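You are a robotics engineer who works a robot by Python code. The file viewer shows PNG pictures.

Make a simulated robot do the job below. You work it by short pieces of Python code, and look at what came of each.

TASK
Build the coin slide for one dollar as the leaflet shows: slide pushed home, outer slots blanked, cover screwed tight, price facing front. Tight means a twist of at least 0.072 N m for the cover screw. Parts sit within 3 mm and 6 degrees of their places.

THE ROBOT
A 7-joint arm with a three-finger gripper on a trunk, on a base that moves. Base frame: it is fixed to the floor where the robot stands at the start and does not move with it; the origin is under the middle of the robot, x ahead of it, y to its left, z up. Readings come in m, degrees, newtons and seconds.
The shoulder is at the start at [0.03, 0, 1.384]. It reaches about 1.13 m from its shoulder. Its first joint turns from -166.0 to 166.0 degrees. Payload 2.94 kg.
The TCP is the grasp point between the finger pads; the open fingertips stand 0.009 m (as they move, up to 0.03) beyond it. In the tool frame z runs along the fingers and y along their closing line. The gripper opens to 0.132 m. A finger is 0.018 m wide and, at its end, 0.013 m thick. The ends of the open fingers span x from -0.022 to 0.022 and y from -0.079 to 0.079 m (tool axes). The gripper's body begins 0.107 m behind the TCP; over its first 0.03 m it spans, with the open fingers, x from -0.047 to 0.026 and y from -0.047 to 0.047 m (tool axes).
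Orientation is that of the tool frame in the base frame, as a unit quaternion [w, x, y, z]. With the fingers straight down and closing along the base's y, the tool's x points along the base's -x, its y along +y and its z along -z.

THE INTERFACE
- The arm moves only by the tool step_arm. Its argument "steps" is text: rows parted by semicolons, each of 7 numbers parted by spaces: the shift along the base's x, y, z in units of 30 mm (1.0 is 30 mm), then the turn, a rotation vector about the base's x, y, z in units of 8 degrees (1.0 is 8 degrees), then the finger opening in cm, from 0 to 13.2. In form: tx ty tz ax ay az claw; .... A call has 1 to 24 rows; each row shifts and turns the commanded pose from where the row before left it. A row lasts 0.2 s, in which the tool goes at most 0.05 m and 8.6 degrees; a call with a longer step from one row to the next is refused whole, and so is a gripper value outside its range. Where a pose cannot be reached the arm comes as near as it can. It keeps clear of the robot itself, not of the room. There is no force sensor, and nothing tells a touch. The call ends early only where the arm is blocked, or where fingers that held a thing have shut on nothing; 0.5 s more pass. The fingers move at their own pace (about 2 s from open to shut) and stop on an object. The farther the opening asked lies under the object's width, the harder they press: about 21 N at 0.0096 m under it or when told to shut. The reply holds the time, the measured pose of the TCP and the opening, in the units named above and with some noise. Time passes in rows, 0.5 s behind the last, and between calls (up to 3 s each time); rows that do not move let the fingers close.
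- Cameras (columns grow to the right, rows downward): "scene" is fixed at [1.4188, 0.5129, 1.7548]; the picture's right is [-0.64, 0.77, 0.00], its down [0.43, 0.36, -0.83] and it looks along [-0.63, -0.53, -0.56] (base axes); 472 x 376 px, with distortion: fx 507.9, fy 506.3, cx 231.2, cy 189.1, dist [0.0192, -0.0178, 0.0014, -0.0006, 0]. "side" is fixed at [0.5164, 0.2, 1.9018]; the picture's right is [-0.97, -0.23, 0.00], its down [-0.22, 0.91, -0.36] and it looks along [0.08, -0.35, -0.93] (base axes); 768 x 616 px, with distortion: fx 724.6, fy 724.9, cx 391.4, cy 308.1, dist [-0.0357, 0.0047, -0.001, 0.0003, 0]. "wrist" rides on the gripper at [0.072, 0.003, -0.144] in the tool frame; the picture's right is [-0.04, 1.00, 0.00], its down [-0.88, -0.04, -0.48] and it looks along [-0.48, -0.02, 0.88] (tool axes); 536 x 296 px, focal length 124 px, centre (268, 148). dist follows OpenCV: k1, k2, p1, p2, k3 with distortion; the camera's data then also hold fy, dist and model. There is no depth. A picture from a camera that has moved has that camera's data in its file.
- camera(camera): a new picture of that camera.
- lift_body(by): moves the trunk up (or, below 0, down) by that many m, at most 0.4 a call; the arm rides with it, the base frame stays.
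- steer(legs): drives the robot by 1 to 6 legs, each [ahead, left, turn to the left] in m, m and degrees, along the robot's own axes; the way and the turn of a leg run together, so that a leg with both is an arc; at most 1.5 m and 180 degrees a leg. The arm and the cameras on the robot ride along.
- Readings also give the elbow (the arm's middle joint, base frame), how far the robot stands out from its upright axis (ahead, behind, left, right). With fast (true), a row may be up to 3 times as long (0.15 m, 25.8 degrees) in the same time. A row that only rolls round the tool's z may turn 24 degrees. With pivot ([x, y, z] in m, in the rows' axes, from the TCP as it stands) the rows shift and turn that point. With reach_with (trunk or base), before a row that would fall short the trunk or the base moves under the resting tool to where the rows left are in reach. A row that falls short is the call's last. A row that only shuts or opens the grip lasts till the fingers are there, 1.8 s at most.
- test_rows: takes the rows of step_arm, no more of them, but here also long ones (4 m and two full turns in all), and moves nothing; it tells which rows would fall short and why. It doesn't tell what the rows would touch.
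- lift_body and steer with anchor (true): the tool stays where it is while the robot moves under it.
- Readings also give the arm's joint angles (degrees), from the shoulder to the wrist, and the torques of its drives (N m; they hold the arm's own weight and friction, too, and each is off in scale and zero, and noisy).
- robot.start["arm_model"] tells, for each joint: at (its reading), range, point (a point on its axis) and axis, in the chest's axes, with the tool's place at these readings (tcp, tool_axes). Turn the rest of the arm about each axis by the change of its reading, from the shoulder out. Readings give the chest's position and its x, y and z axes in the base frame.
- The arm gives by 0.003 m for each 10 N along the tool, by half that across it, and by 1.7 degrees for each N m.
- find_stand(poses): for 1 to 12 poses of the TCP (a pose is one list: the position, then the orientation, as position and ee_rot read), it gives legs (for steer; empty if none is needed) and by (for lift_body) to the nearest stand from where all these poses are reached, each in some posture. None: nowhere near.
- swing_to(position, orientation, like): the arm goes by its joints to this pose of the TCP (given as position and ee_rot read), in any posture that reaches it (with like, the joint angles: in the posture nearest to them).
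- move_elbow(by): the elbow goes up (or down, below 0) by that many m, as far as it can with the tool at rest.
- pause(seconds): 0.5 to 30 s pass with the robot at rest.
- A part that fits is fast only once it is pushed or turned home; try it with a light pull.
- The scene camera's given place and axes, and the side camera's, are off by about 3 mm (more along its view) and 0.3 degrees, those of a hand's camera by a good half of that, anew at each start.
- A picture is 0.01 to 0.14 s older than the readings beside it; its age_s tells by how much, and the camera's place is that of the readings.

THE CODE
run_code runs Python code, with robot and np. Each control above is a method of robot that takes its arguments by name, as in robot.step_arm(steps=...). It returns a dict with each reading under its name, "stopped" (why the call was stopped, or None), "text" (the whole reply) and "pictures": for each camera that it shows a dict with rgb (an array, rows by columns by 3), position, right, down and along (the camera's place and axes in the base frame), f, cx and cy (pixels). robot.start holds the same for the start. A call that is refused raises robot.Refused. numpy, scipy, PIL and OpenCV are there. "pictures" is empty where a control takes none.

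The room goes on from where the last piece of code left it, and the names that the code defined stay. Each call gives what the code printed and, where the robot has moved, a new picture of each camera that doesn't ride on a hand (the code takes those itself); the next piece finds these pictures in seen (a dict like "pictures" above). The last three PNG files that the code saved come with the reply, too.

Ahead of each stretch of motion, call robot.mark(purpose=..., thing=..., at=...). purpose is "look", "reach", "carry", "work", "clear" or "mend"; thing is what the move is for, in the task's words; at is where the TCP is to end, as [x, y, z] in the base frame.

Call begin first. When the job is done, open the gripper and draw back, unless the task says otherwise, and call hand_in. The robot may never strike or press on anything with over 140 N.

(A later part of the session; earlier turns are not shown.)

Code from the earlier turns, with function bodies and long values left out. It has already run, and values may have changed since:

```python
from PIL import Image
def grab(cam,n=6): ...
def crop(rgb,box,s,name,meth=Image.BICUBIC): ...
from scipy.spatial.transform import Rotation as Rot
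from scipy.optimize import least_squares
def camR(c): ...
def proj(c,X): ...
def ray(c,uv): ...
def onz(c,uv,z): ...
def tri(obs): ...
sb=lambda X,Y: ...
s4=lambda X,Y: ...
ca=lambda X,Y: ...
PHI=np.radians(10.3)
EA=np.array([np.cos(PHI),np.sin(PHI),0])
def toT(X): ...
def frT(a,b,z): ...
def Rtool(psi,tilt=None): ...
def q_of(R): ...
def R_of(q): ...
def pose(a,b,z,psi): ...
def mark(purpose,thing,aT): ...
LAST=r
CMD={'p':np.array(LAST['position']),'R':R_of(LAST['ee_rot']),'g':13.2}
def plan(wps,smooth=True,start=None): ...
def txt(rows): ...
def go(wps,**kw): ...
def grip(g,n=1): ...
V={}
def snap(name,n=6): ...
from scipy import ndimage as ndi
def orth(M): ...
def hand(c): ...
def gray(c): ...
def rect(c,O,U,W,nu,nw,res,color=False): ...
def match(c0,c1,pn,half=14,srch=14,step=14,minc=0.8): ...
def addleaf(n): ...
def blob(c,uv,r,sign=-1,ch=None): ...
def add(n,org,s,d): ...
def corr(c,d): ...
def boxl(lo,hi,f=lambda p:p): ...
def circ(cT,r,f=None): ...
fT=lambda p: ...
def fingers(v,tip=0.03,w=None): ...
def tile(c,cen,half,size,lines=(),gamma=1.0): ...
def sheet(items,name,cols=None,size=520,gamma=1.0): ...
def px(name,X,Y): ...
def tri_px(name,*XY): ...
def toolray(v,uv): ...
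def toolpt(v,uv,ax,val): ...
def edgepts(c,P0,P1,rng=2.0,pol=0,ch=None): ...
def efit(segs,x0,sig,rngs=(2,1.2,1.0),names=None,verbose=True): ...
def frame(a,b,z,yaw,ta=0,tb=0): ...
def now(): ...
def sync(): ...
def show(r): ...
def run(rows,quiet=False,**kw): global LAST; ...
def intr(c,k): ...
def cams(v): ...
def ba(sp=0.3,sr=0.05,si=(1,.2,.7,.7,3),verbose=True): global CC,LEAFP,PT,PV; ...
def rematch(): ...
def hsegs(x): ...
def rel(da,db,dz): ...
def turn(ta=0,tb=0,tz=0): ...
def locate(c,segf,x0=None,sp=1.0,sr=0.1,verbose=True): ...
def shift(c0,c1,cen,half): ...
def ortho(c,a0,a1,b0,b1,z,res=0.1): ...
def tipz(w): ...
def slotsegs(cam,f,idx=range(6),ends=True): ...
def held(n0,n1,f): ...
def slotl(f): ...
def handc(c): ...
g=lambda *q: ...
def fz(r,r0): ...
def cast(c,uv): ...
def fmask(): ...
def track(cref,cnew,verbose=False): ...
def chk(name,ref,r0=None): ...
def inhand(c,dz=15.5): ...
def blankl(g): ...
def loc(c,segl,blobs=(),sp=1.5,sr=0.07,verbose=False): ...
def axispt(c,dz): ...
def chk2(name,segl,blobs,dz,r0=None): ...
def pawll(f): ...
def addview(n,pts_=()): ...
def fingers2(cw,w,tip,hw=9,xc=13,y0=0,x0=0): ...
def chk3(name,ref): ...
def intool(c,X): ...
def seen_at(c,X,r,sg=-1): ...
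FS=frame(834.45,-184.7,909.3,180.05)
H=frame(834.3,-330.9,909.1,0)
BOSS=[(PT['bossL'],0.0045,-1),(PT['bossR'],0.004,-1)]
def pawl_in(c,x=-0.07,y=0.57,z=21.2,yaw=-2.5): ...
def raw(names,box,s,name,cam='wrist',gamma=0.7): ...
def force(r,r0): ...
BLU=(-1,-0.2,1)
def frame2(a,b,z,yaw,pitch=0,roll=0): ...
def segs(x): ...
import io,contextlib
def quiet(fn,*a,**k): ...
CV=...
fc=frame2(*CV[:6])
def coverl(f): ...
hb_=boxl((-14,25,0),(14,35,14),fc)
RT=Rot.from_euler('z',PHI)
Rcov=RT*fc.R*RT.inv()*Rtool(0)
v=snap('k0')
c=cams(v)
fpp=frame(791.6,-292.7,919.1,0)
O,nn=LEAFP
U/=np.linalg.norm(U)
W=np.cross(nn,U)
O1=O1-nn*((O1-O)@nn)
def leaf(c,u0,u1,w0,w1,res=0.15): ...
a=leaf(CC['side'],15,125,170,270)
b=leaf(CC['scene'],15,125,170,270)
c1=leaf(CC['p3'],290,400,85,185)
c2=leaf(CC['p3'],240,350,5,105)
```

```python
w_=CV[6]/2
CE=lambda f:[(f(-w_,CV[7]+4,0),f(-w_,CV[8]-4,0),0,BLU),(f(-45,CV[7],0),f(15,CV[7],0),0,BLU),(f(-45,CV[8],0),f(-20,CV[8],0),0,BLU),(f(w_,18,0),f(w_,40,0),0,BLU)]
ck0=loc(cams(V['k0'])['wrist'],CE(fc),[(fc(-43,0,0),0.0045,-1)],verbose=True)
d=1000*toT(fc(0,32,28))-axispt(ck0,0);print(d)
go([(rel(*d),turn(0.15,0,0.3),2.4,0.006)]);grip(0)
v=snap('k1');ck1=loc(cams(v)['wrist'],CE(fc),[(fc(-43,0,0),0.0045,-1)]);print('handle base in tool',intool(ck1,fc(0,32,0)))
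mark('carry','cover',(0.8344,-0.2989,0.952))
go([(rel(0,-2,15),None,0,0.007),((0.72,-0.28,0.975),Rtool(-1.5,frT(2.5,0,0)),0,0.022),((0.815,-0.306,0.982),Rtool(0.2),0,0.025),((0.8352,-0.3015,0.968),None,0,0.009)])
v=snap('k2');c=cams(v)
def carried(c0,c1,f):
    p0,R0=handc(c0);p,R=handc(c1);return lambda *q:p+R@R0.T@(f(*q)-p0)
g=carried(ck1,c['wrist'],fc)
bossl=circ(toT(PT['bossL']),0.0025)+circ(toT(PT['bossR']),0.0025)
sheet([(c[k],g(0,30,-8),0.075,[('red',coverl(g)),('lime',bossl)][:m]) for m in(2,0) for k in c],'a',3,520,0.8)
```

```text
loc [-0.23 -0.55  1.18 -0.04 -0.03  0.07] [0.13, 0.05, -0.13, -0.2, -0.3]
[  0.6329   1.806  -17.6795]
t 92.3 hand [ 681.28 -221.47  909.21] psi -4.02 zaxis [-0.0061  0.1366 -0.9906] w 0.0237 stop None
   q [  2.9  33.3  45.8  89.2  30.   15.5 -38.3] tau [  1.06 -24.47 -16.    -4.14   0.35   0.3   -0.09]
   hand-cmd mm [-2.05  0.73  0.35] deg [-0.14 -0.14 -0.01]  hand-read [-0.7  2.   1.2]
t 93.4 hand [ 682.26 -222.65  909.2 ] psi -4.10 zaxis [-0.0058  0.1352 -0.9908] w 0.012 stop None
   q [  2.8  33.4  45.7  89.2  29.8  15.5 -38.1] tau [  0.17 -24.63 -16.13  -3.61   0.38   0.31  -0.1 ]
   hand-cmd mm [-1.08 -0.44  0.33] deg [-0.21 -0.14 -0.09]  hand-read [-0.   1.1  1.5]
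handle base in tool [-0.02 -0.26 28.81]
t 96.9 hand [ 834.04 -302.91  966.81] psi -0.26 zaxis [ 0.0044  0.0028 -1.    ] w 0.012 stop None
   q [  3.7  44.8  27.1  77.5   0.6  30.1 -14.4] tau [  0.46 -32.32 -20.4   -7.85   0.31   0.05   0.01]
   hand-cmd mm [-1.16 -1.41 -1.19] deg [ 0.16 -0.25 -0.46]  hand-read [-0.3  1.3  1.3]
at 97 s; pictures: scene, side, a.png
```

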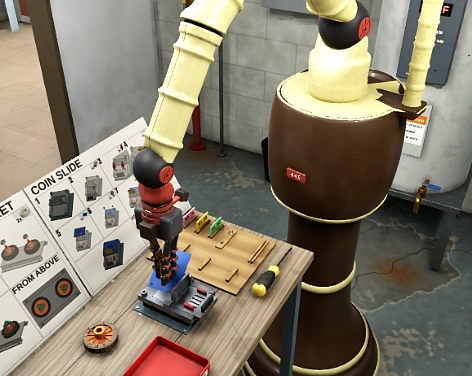

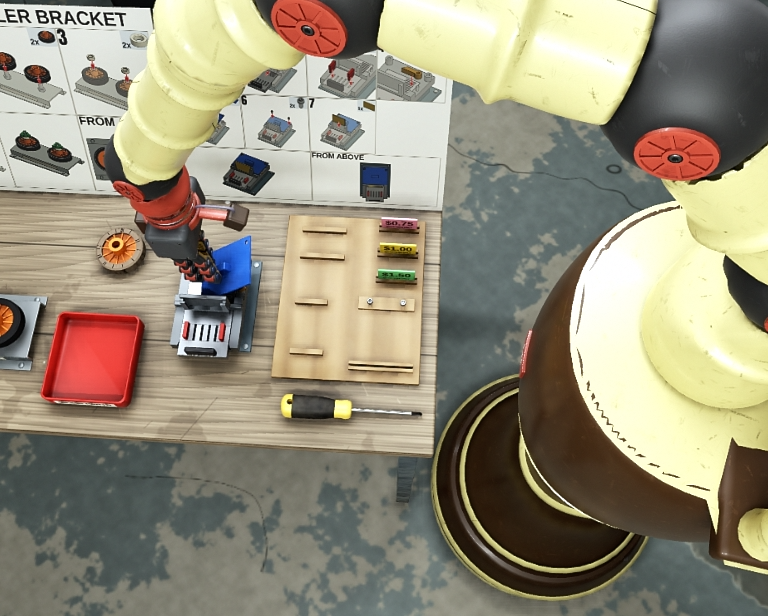

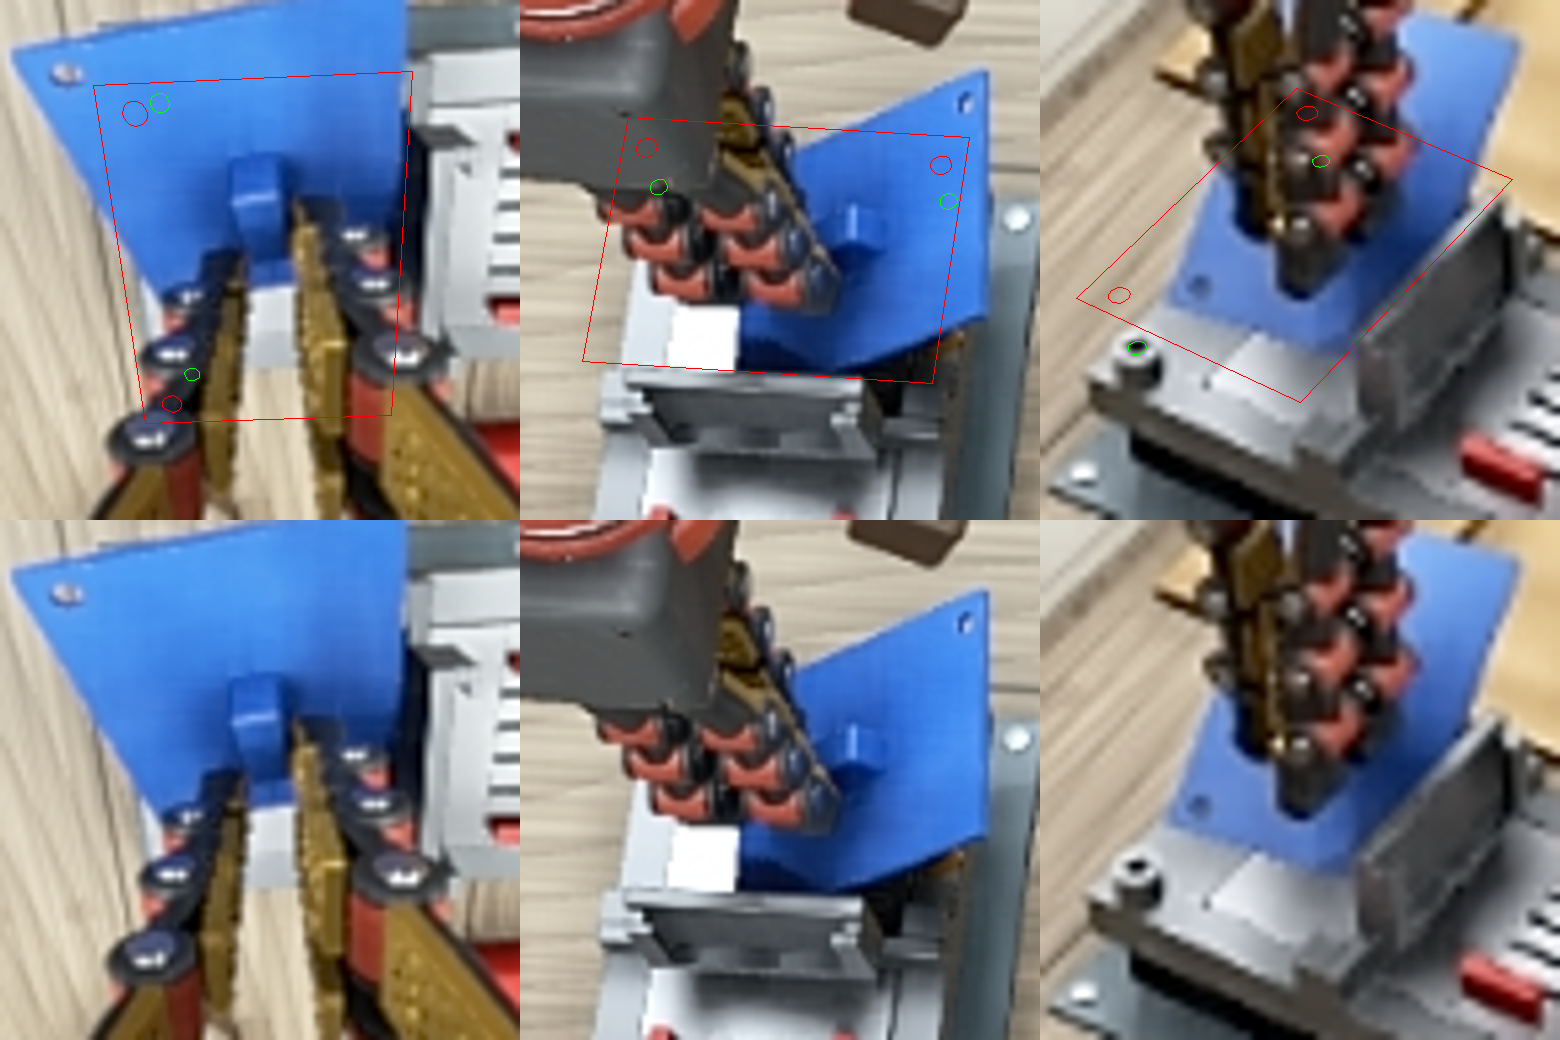

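```python
print('hole R',tri_px('a',(66,73),(965,102)))
print('corner BR',tri_px('a',(11,48),(987,68),(1405,12)))
print('corner FR',tri_px('a',(987,316),(1522,40)))
ck=cams(V['k2'])
ob=[((-43,0,0),(66,73)),((-43,0,0),(965,102)),((-50,-9,0),(11,48)),((-50,-9,0),(986,69)),((-50,67.2,0),(986,315)),((-50,67.2,0),(1522,40)),((43,0,0),(1198,286)),((50,-9,0),(1164,303))]
ob=[(X,px('a',*u)) for X,u in ob]
s=least_squares(lambda x:np.concatenate([proj(c,frame2(*x)(*X))[0]-u for X,(c,u) in ob]),[815,-335,940,0,0,35]);print(s.x,s.fun.round(1))
f2=frame2(*s.x)
for X in[(50,-9,-2),(50,67,-2),(-50,67,-2),(-50,-9,-2)]: print(X,(1000*toT(f2(*X))).round(1))
for X in[(13,32,0),(13,32,14),(-13,32,14),(-13,32,0)]: print('handle',X,intool(ck['wrist'],f2(*X)))
sheet([(ck[k],f2(0,30,0),0.065,[('red',coverl(f2)+boxl((-13,27,0),(13,37,14),f2)),('lime',pawll(fpp)),('cyan',fingers2(ck['wrist'],12,24.7))]) for k in ck]+[(ck['side'],fpp(5,0,0),0.04,[])],'b',2,760,0.6)
```

```text
hole R (array([ 0.7776, -0.3401,  0.9707]), [array([0.6, 0.7]), array([ 0.5, -0.3])])
corner BR (array([ 0.7689, -0.3376,  0.9724]), [array([11.1, -3.8]), array([1.9, 7.7]), array([-8.5, -4.4])])
corner FR (array([ 0.764 , -0.2755,  0.9712]), [array([-0.1, -0.3]), array([0.2, 0.1])])
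[ 812.97   -336.5561  942.7194    6.5488    1.1369   33.9763] [ 0.6  0.2  1.1  0.3 -0.3  1.   0.7 -0.3 -0.2 -0.1  0.3 -0.1  0.1  0.  -0.2 -0.2]
(50, -9, -2) [ 854.  -340.3  912.9]
(50, 67, -2) [ 845.3 -264.8  914.5]
(-50, 67, -2) [ 763.1 -275.4  970.3]
(-50, -9, -2) [ 771.8 -350.9  968.8]
handle (13, 32, 0) [14.16 -0.64 30.65]
handle (13, 32, 14) [ 6.31  0.1  19.08]
handle (-13, 32, 14) [27.63 -2.71  4.45]
handle (-13, 32, 0) [35.47 -3.44 16.02]
at 97 s; pictures: b.png
```

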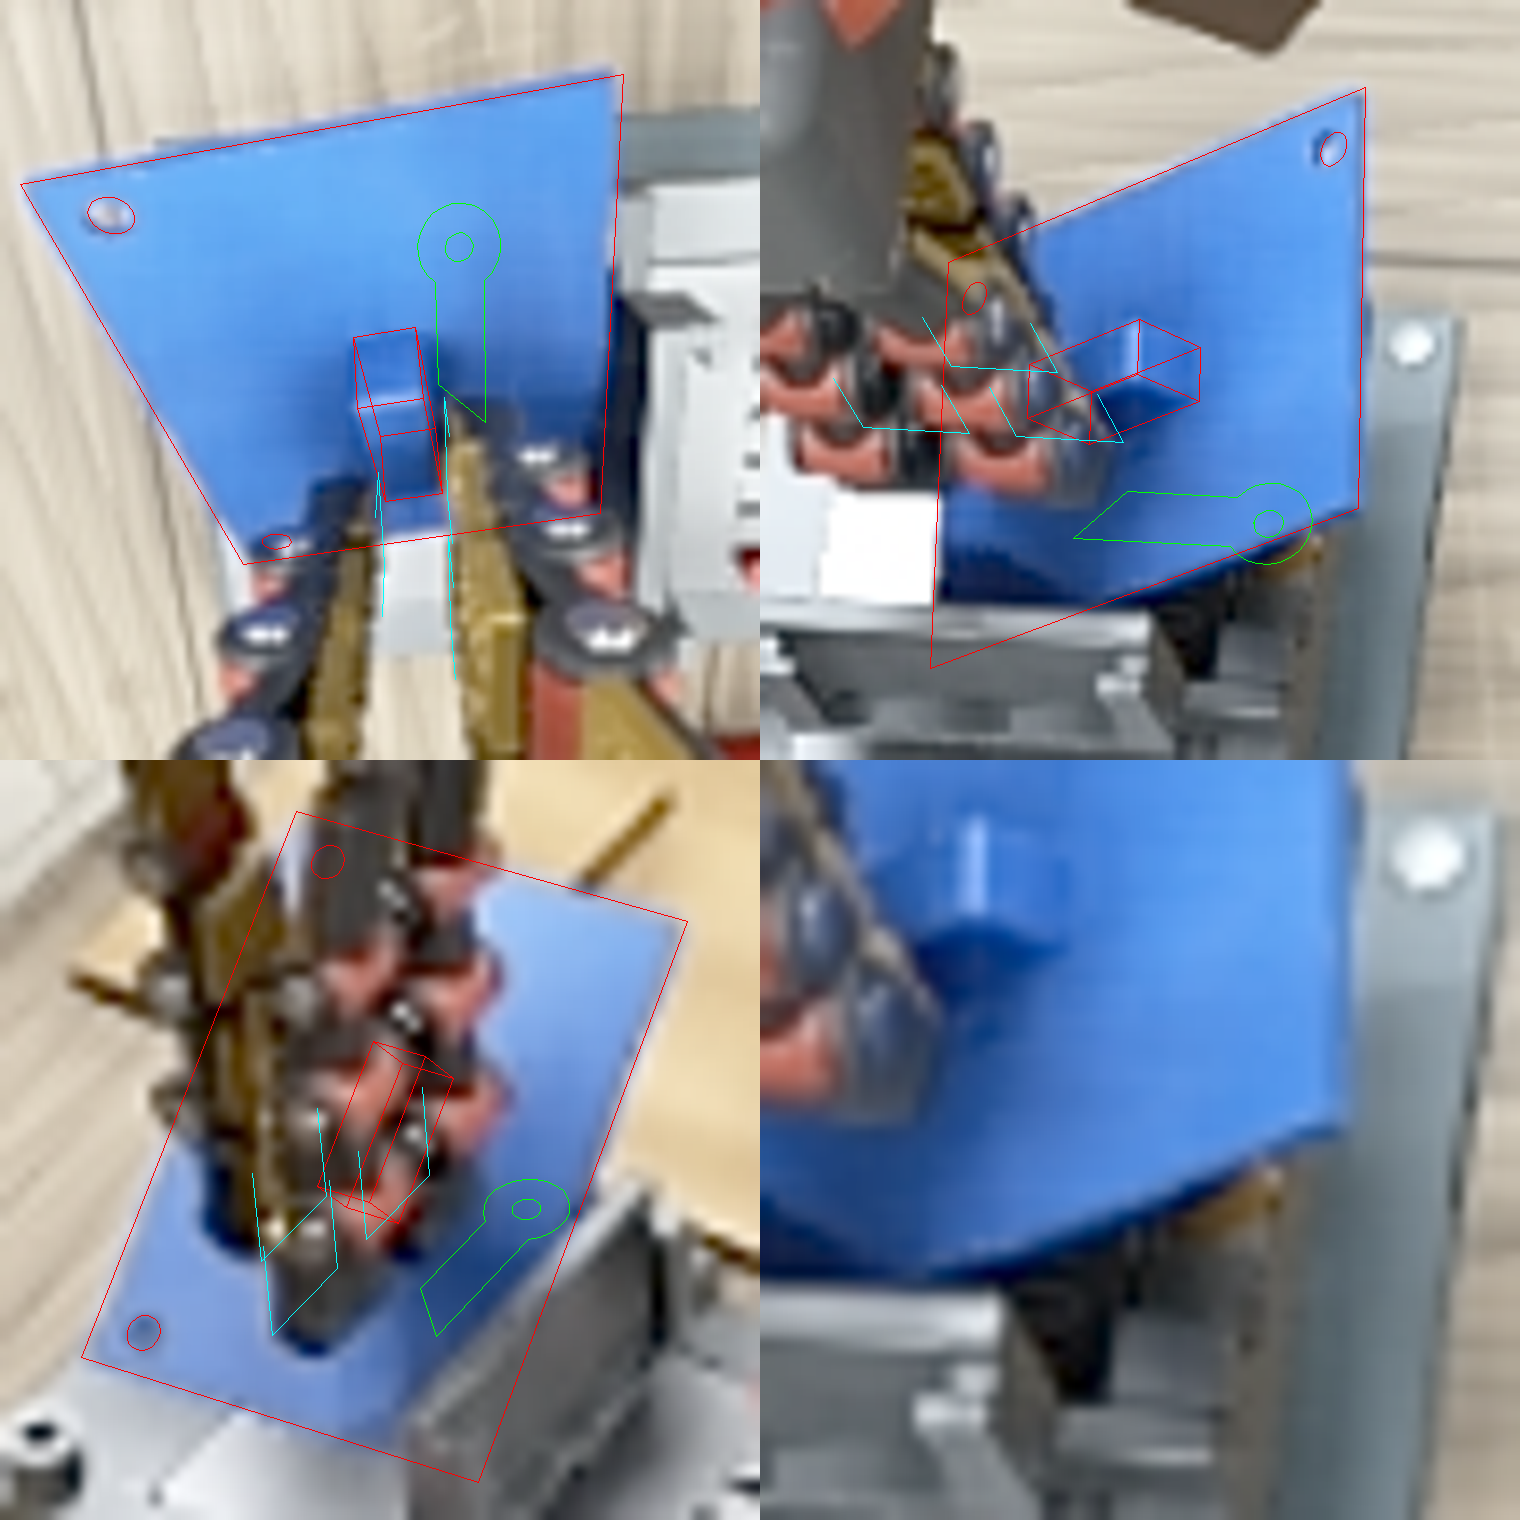

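```python
from scipy.spatial.transform import Slerp
def move_part(x0,x1,n,gr=0,piv=(0,0,0),ease=True):
    """rows that take a held part from pose x0 to x1 (frame2 params), straight for the local point piv"""
    f0,f1=frame2(*x0),frame2(*x1);P0,P1=f0(*piv),f1(*piv);rv=(RT*f1.R*f0.R.inv()*RT.inv()).as_rotvec()
    t=np.linspace(0,1,n+1)
    if ease and n>2:
        w=np.ones(n);w[0]=w[-1]=0.5;t=np.r_[0,np.cumsum(w)/w.sum()]
    pos=np.array([P0+(P1-P0)*u+Rot.from_rotvec(rv*u).apply(CMD['p']-P0) for u in t])
    return np.c_[np.diff(pos,axis=0),np.diff(t)[:,None]*rv,np.full(n,gr)]
X2=s.x.copy();X3=np.array([837,-335,958,0,0,0.])
rows=move_part(X2,X3,11,piv=(0,32,0));print(robot.test_rows(steps=txt(rows))['text'])
mark('mend','cover',toT(CMD['p']+rows[:,:3].sum(0)))
run(rows)
v=snap('k3');c=cams(v);f3=frame2(*X3)
sheet([(c[k],f3(0,30,-10),0.08,[('red',coverl(f3)+boxl((-13,27,0),(13,37,14),f3)),('lime',pawll(fpp))]) for k in c]+[(c['wrist'],fpp(12,0,0),0.04,[('lime',pawll(fpp))])],'a',2,760,0.7)
```

```text
every row is in reach
t 99.5 hand [ 843.81 -303.39  991.84] psi -7.76 zaxis [ 0.5575 -0.0172 -0.83  ] w 0.012 stop None
   q [  7.    2.7  97.3  44.5  75.1   9.  -82.8] tau [  0.29 -21.95 -23.19  -9.65   0.45   0.08   0.21]
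   hand-cmd mm [-1.05 -1.18 -1.17] deg [0.18 0.09 0.  ]  hand-read [-1.9 -0.2  1.7]
at 99 s; pictures: scene, side, a.png
```

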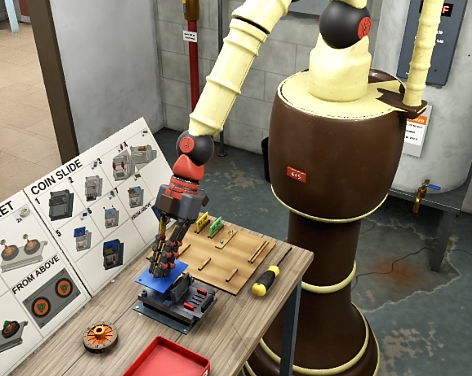

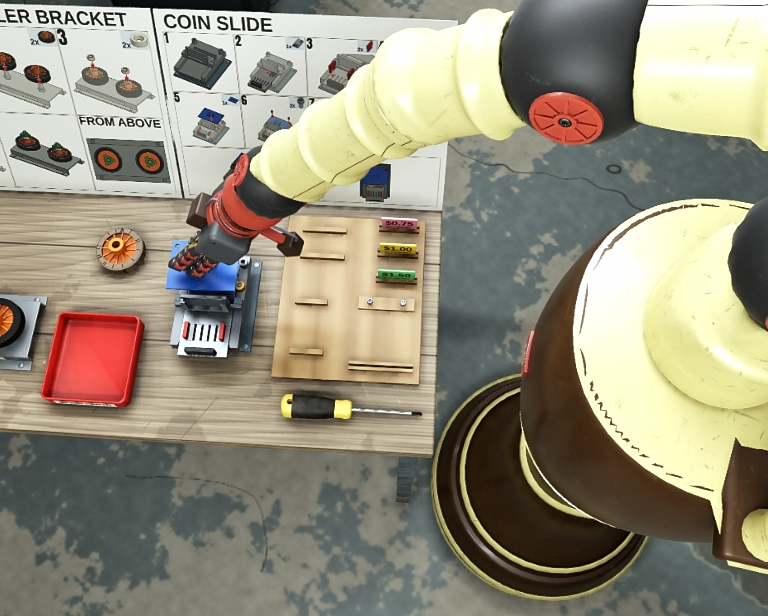

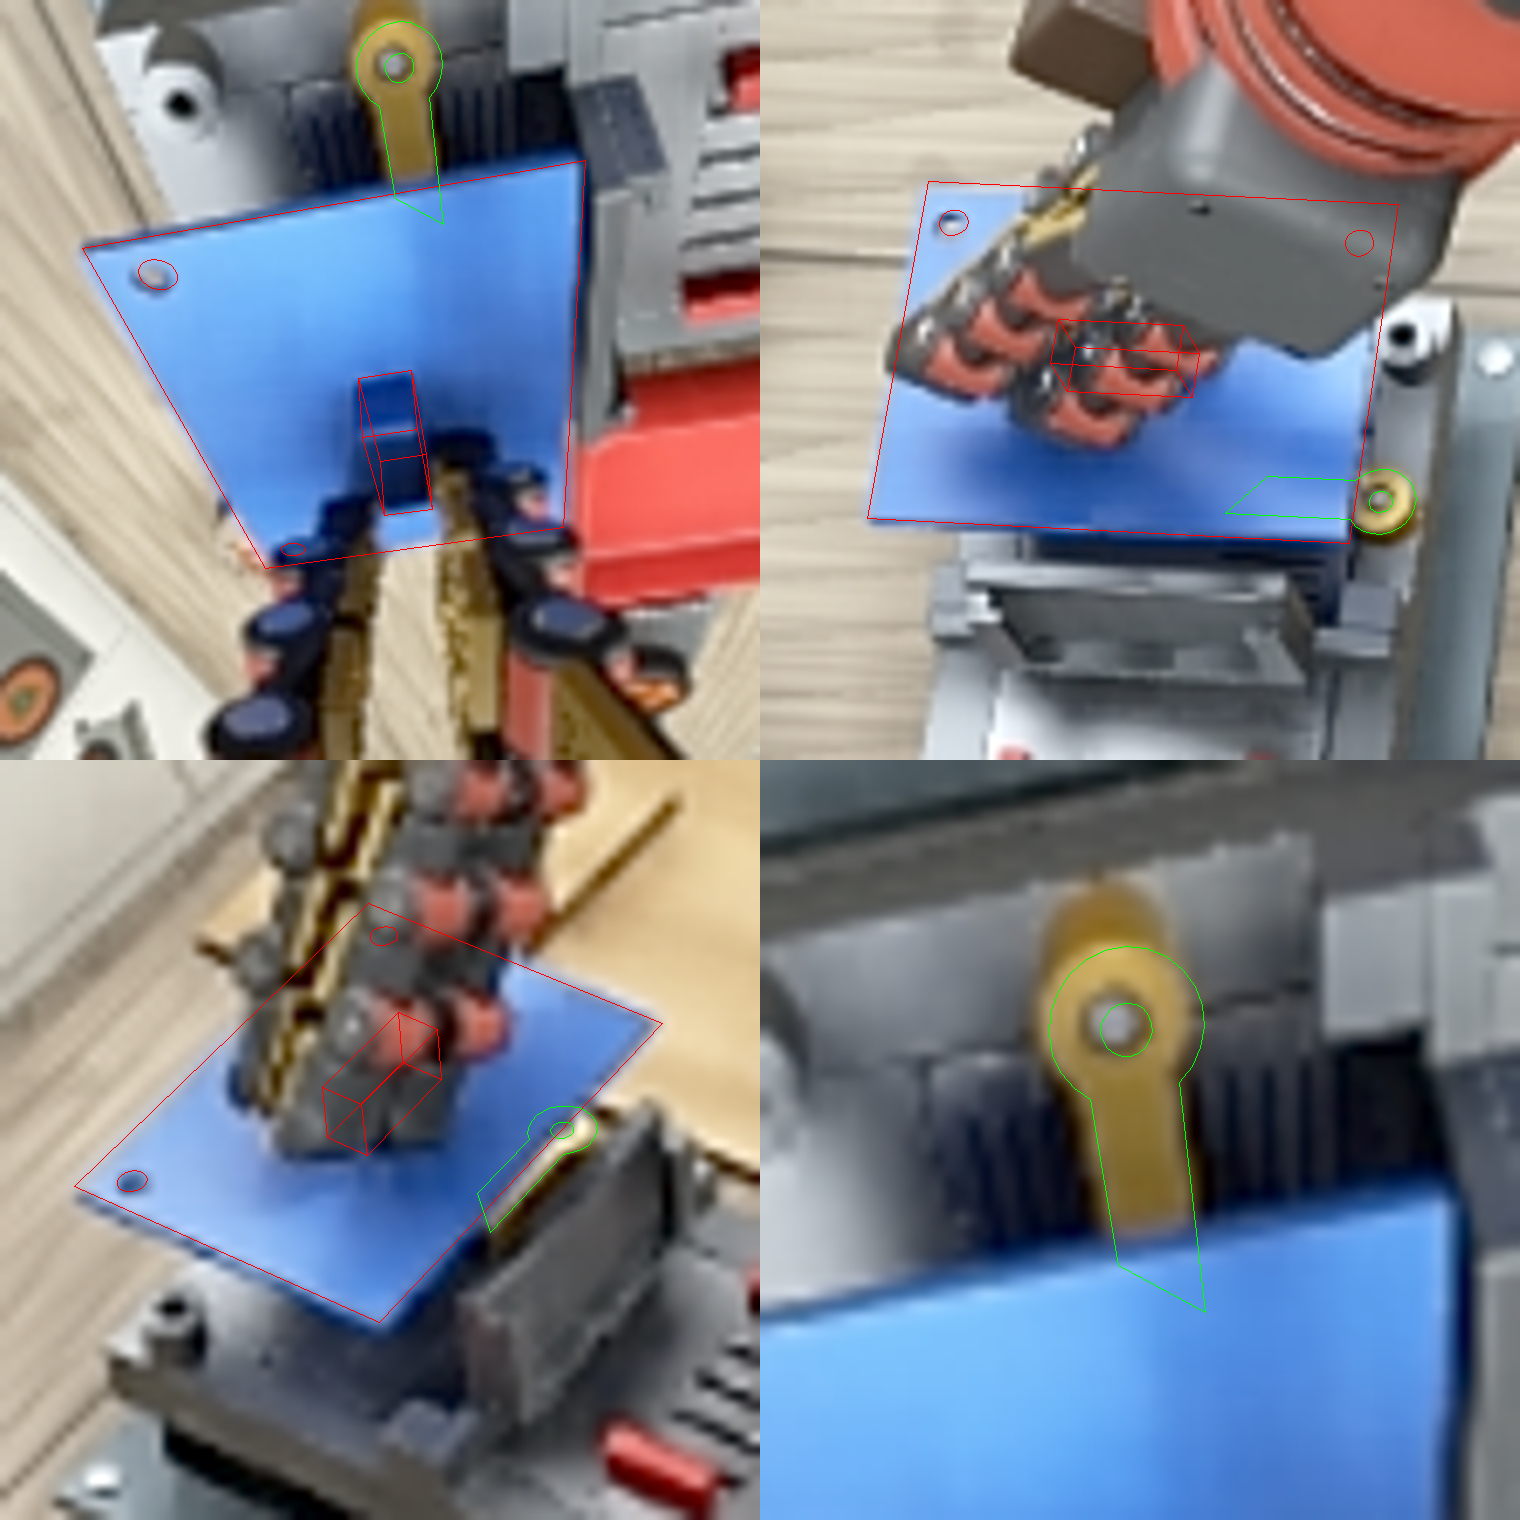

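```python
def fitcover(c,x0,sig=(3,3,3,2,2,2),rngs=(2,1.2,1)):
    def segs(x):
        f=frame2(*x);w,b0,b1=50.25,-9.1,67.3;a,s,cc=c['wrist'],c['side'],c['scene']
        S=[(a,f(-46,b0,0),f(20,b0,0),0,BLU),(a,f(-w,-5,-2.6),f(-w,62,-2.6),0,BLU),(a,f(w,26,0),f(w,36,0),0,BLU),(a,f(-46,b1,0),f(5,b1,0),0,BLU),
           (s,f(w,-6,0),f(w,12,0),0,BLU),(s,f(w,45,0),f(w,64,0),0,BLU),(s,f(46,b0,0),f(32,b0,0),0,BLU),(s,f(-46,b1,0),f(46,b1,0),0,(0,.5,1)),(s,f(-w,30,0),f(-w,60,0),0,(0,.5,1)),
           (cc,f(46,b0,0),f(10,b0,0),0,BLU),(cc,f(-w,38,0),f(-w,64,0),0,BLU),(cc,f(w,-5,0),f(w,62,0),0,(0,.5,1)),(cc,f(-46,b1,0),f(46,b1,0),0,(0,.5,1))]
        for cam,sx in((a,-43),(s,43)):
            for t in np.radians(np.arange(0,360,45)):
                m=np.array([sx+np.cos(t)*2.9,np.sin(t)*2.9,-0.5]);d=np.array([-np.sin(t),np.cos(t),0])*.4;S.append((cam,f(m-d),f(m+d),0,BLU))
        return S
    return efit(segs,x0,sig,rngs=rngs,names='a b z yaw pitch roll'.split())
HE3=[(H(-49.85,10,0),H(-49.85,50,0)),(H(-49.85,82,0),H(-49.85,128,0)),(fT((0.7755,-0.35,0.8665)),fT((0.7755,-0.21,0.8665)))][:2]+[s[1:] for s in slotsegs(None,FS,[1,2,3])]
def covlook(n,x0):
    c=cams(V[n]);c['wrist']=loc(c['wrist'],HE3,[BOSS[1]] if n=='k3' else [],verbose=True);V[n]['cw']=c['wrist']
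    return c,fitcover(c,x0)
c,X3m=covlook('k3',X3)
TGT=np.r_[1000*toT(PT['bossL']+PT['bossR'])[:2]/2,923.6,-0.1,0,0.2];print(TGT)
X4=TGT+[0,-2.2,6,0,0,0]
rows=move_part(X3m,X4,6,piv=(0,32,0));print(robot.test_rows(steps=txt(rows))['text'])
if abs(X3m-X3).max()<2.5:
    mark('carry','cover',toT(CMD['p']+rows[:,:3].sum(0)))
    run(rows);snap('k4');c,X4m=covlook('k4',X4);f4=frame2(*X4m)
    sheet([(c[k],f4(0,30,-5),0.07,[('red',coverl(f4)),('lime',bossl)]) for k in c]+[(c['wrist'],f4(-43,5,0),0.025,[('red',coverl(f4)),('lime',bossl)])],'a',2,760,0.7)
```

```text
loc [ 0.83  0.73  1.46 -0.03  0.   -0.02] [-0.0, 0.07, 0.16, 0.09, 0.2, 0.07, 0.14, 0.02, -0.05, -0.04, -0.02, 0.02, 0.26, -0.05, -0.21]
a=838.04(0.10)  b=-334.18(0.07)  z=959.01(0.14)  yaw=0.31(0.10)  pitch=-0.50(0.16)  roll=2.00(0.12)
  res [(19, 0.08), (33, -0.04), (2, -0.07), (16, -0.35), (5, 0.08), (6, 0.21), (4, -0.38), (31, 0.07), (9, 0.08), (7, 0.03), (5, -0.18), (13, 0.57), (11, 0.04), None, None, (2, 1.12), (2, 0.46), (2, -0.01), (2, 0.03), (2, 0.7), (2, 1.09), (2, 0.73), (2, 0.71), (2, 0.28), (2, 0.4), (2, 0.34), (2, 0.56), (2, 0.64), (2, 0.71)]
[ 834.4219 -330.9172  923.6      -0.1       0.        0.2   ]
every row is in reach
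t 101.1 hand [ 839.25 -302.53  961.56] psi -8.63 zaxis [ 0.5869 -0.0122 -0.8096] w 0.012 stop None
   q [   7.4    6.9   97.4   44.3  109.8   10.3 -117.6] tau [  1.18 -22.45 -20.64  -9.19   0.45   0.99  -0.02]
   hand-cmd mm [-1.14 -1.04 -2.51] deg [ 0.23 -0.17  0.12]  hand-read [0.5 1.  1.2]
  loc [ 1.17  0.64 -0.56  0.    0.15 -0.27] [-0.26, 0.15, -0.01, -0.09, -0.11, -0.08, -0.06, -0.09, 0.02, -0.05, 0.05, 0.03, 0.07, 0.16]
a=833.20(0.11)  b=-332.86(0.07)  z=928.57(0.13)  yaw=0.14(0.11)  pitch=1.16(0.16)  roll=-0.46(0.13)
  res [(19, -0.04), (29, 0.01), (2, 0.18), (10, -0.33), (5, -0.04), (6, 0.26), (4, -0.01), (31, -0.0), (9, -0.24), (6, 0.05), (4, -0.21), (13, 0.1), (5, -0.17), (1, 1.31), None, None, (2, 1.25), (2, 0.79), (2, 0.18), (2, 0.52), (2, 0.91), None, None, (1, 1.31), (2, 0.98), (2, 1.02), (2, 0.93), (2, 0.54), (2, 0.42)]
at 101 s; pictures: scene, side, a.png
```

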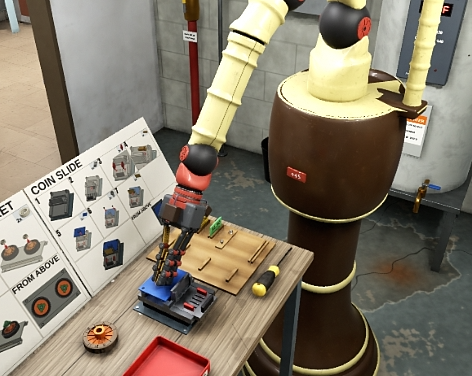

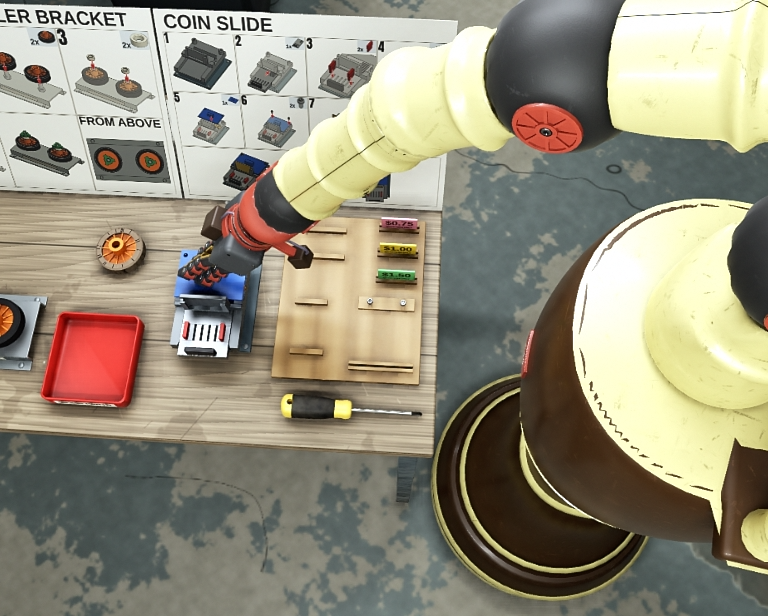

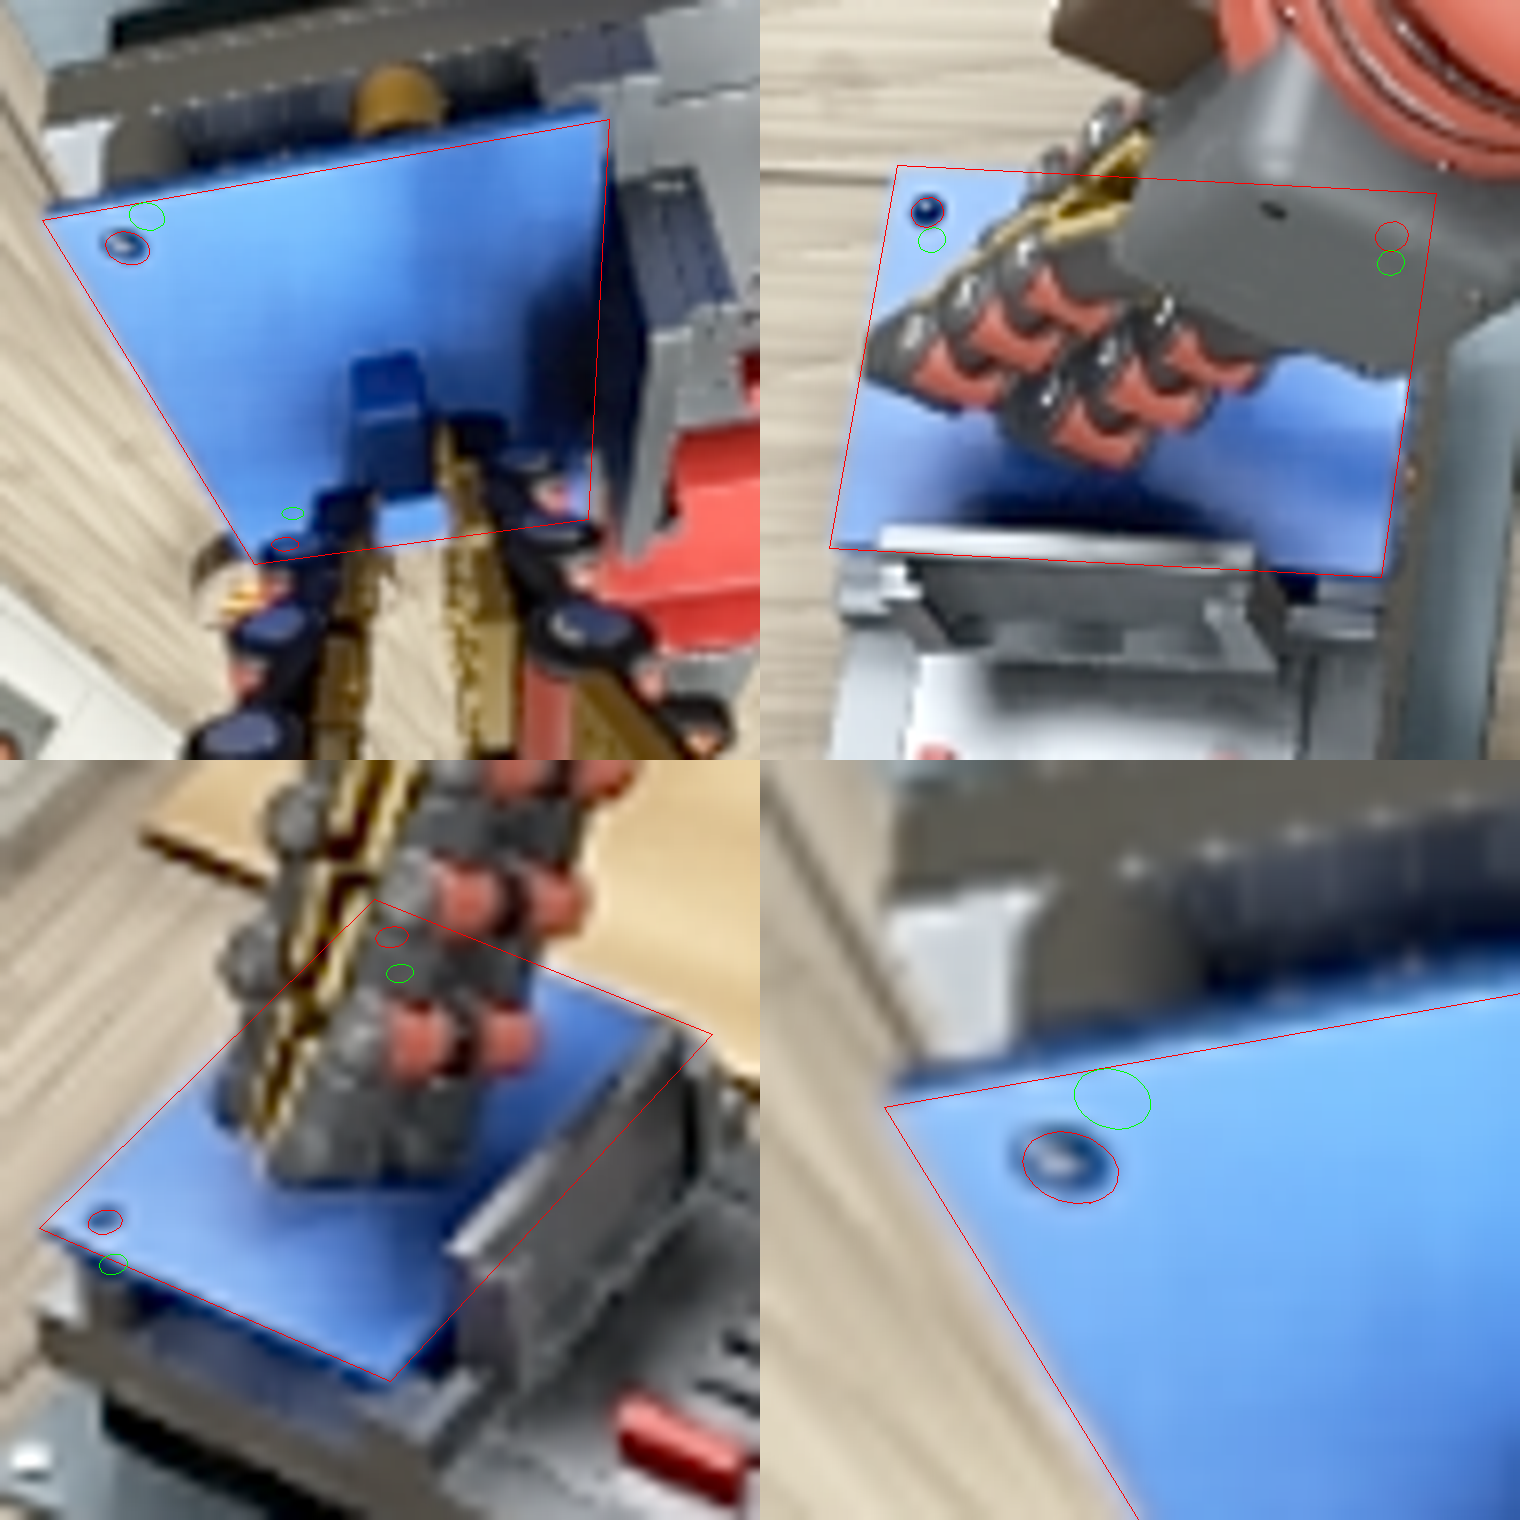

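```python
def holec(c,f,sx,z=0):
    """centre of a cover hole as the centroid of what is darker or less blue than the cover"""
    g=np.arange(-6,6.01,0.2);X,Y=np.meshgrid(g,g);cen=np.zeros(2)
    o=f(sx,0,z);ex=f(sx+1,0,z)-o;ey=f(sx,1,z)-o
    for it in range(3):
        uv=proj(c,o+(X.reshape(-1,1)+cen[0])*ex+(Y.reshape(-1,1)+cen[1])*ey)-.5
        B=ndi.map_coordinates(c['rgb'][...,2].astype(float),[uv[:,1],uv[:,0]],order=3).reshape(X.shape);r=np.hypot(X,Y)
        bg=np.median(B[(r>4.8)&(r<5.8)]);w=np.clip((bg-B-15)/40,0,1)*(r<5)
        cen=cen+[(w*X).sum()/w.sum(),(w*Y).sum()/w.sum()]
    return cen
print('side L',holec(c['side'],f4,43),'scene L',holec(c['scene'],f4,43),'wrist R',holec(c['wrist'],f4,-43))
X4u=X4m+[-0.1,-0.1,0,0.1,-0.5,0.2]
X5=TGT+[0,-0.1,1.5,0,0,0]
rows=move_part(X4u,X5,3,piv=(0,32,0))
mark('carry','cover',toT(CMD['p']+rows[:,:3].sum(0)))
run(rows);rk=dict(LAST);snap('k5');c,X5m=covlook('k5',X5);f5=frame2(*X5m)
print('side L',holec(c['side'],f5,43),'scene L',holec(c['scene'],f5,43),'wrist R',holec(c['wrist'],f5,-43))
for n in('k3','k4','k5'): addview(n,[('bossR',0.004,-1)] if n=='k3' else [])
crop(V['k5']['wrist']['rgb'],(120,0,420,220),5,'b.png')
sheet([(c[k],f5(0,30,-5),0.07,[('red',coverl(f5)),('lime',bossl)]) for k in c]+[(c['wrist'],f5(-43,5,0),0.025,[('red',coverl(f5)),('lime',bossl)])],'a',2,760,0.7)
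```

```text
side L [ 0.0231 -0.2304] scene L [-0.8743 -0.7762] wrist R [-0.6579 -0.3034]
t 102.0 hand [ 840.68 -300.13  958.36] psi -8.37 zaxis [ 0.578  -0.0286 -0.8155] w 0.012 stop None
   q [   6.6    7.4   97.4   43.6  110.6    8.8 -117.8] tau [  0.61 -21.8  -20.92  -9.54   0.36   1.04  -0.04]
   hand-cmd mm [-1.5  -0.94 -1.81] deg [ 0.03 -0.02  0.05]  hand-read [1.2 0.  0.1]
  loc [ 1.06  1.3   0.07  0.    0.06 -0.12] [-0.57, 0.05, 0.01, -0.04, -0.05, 0.09, 0.1, 0.03, 0.11, -0.21, -0.03, 0.06, 0.05, 0.02]
a=833.92(0.13)  b=-332.26(0.08)  z=925.25(0.14)  yaw=-0.93(0.12)  pitch=2.51(0.18)  roll=0.74(0.16)
  res [(19, 0.34), (30, -0.08), (2, -0.18), (7, 0.31), (5, -0.79), (6, 0.46), (4, -0.07), (31, -0.34), (9, -0.29), (6, 0.17), (4, -0.6), (13, -0.02), (9, -0.43), (2, 0.24), (2, 0.34), (2, 1.03), (2, 0.17), (1, 0.59), None, (2, 1.19), (2, 0.34), (2, 0.25), (2, 0.29), (2, 0.58), (1, 1.16), None, None, (2, 1.35), (2, 0.64)]
side L [1.316 0.824] scene L [-1.2693 -0.64  ] wrist R [0.9606 0.2004]
k3 225
k4 198
k5 204
at 102 s; pictures: scene, side, b.png, a.png
```

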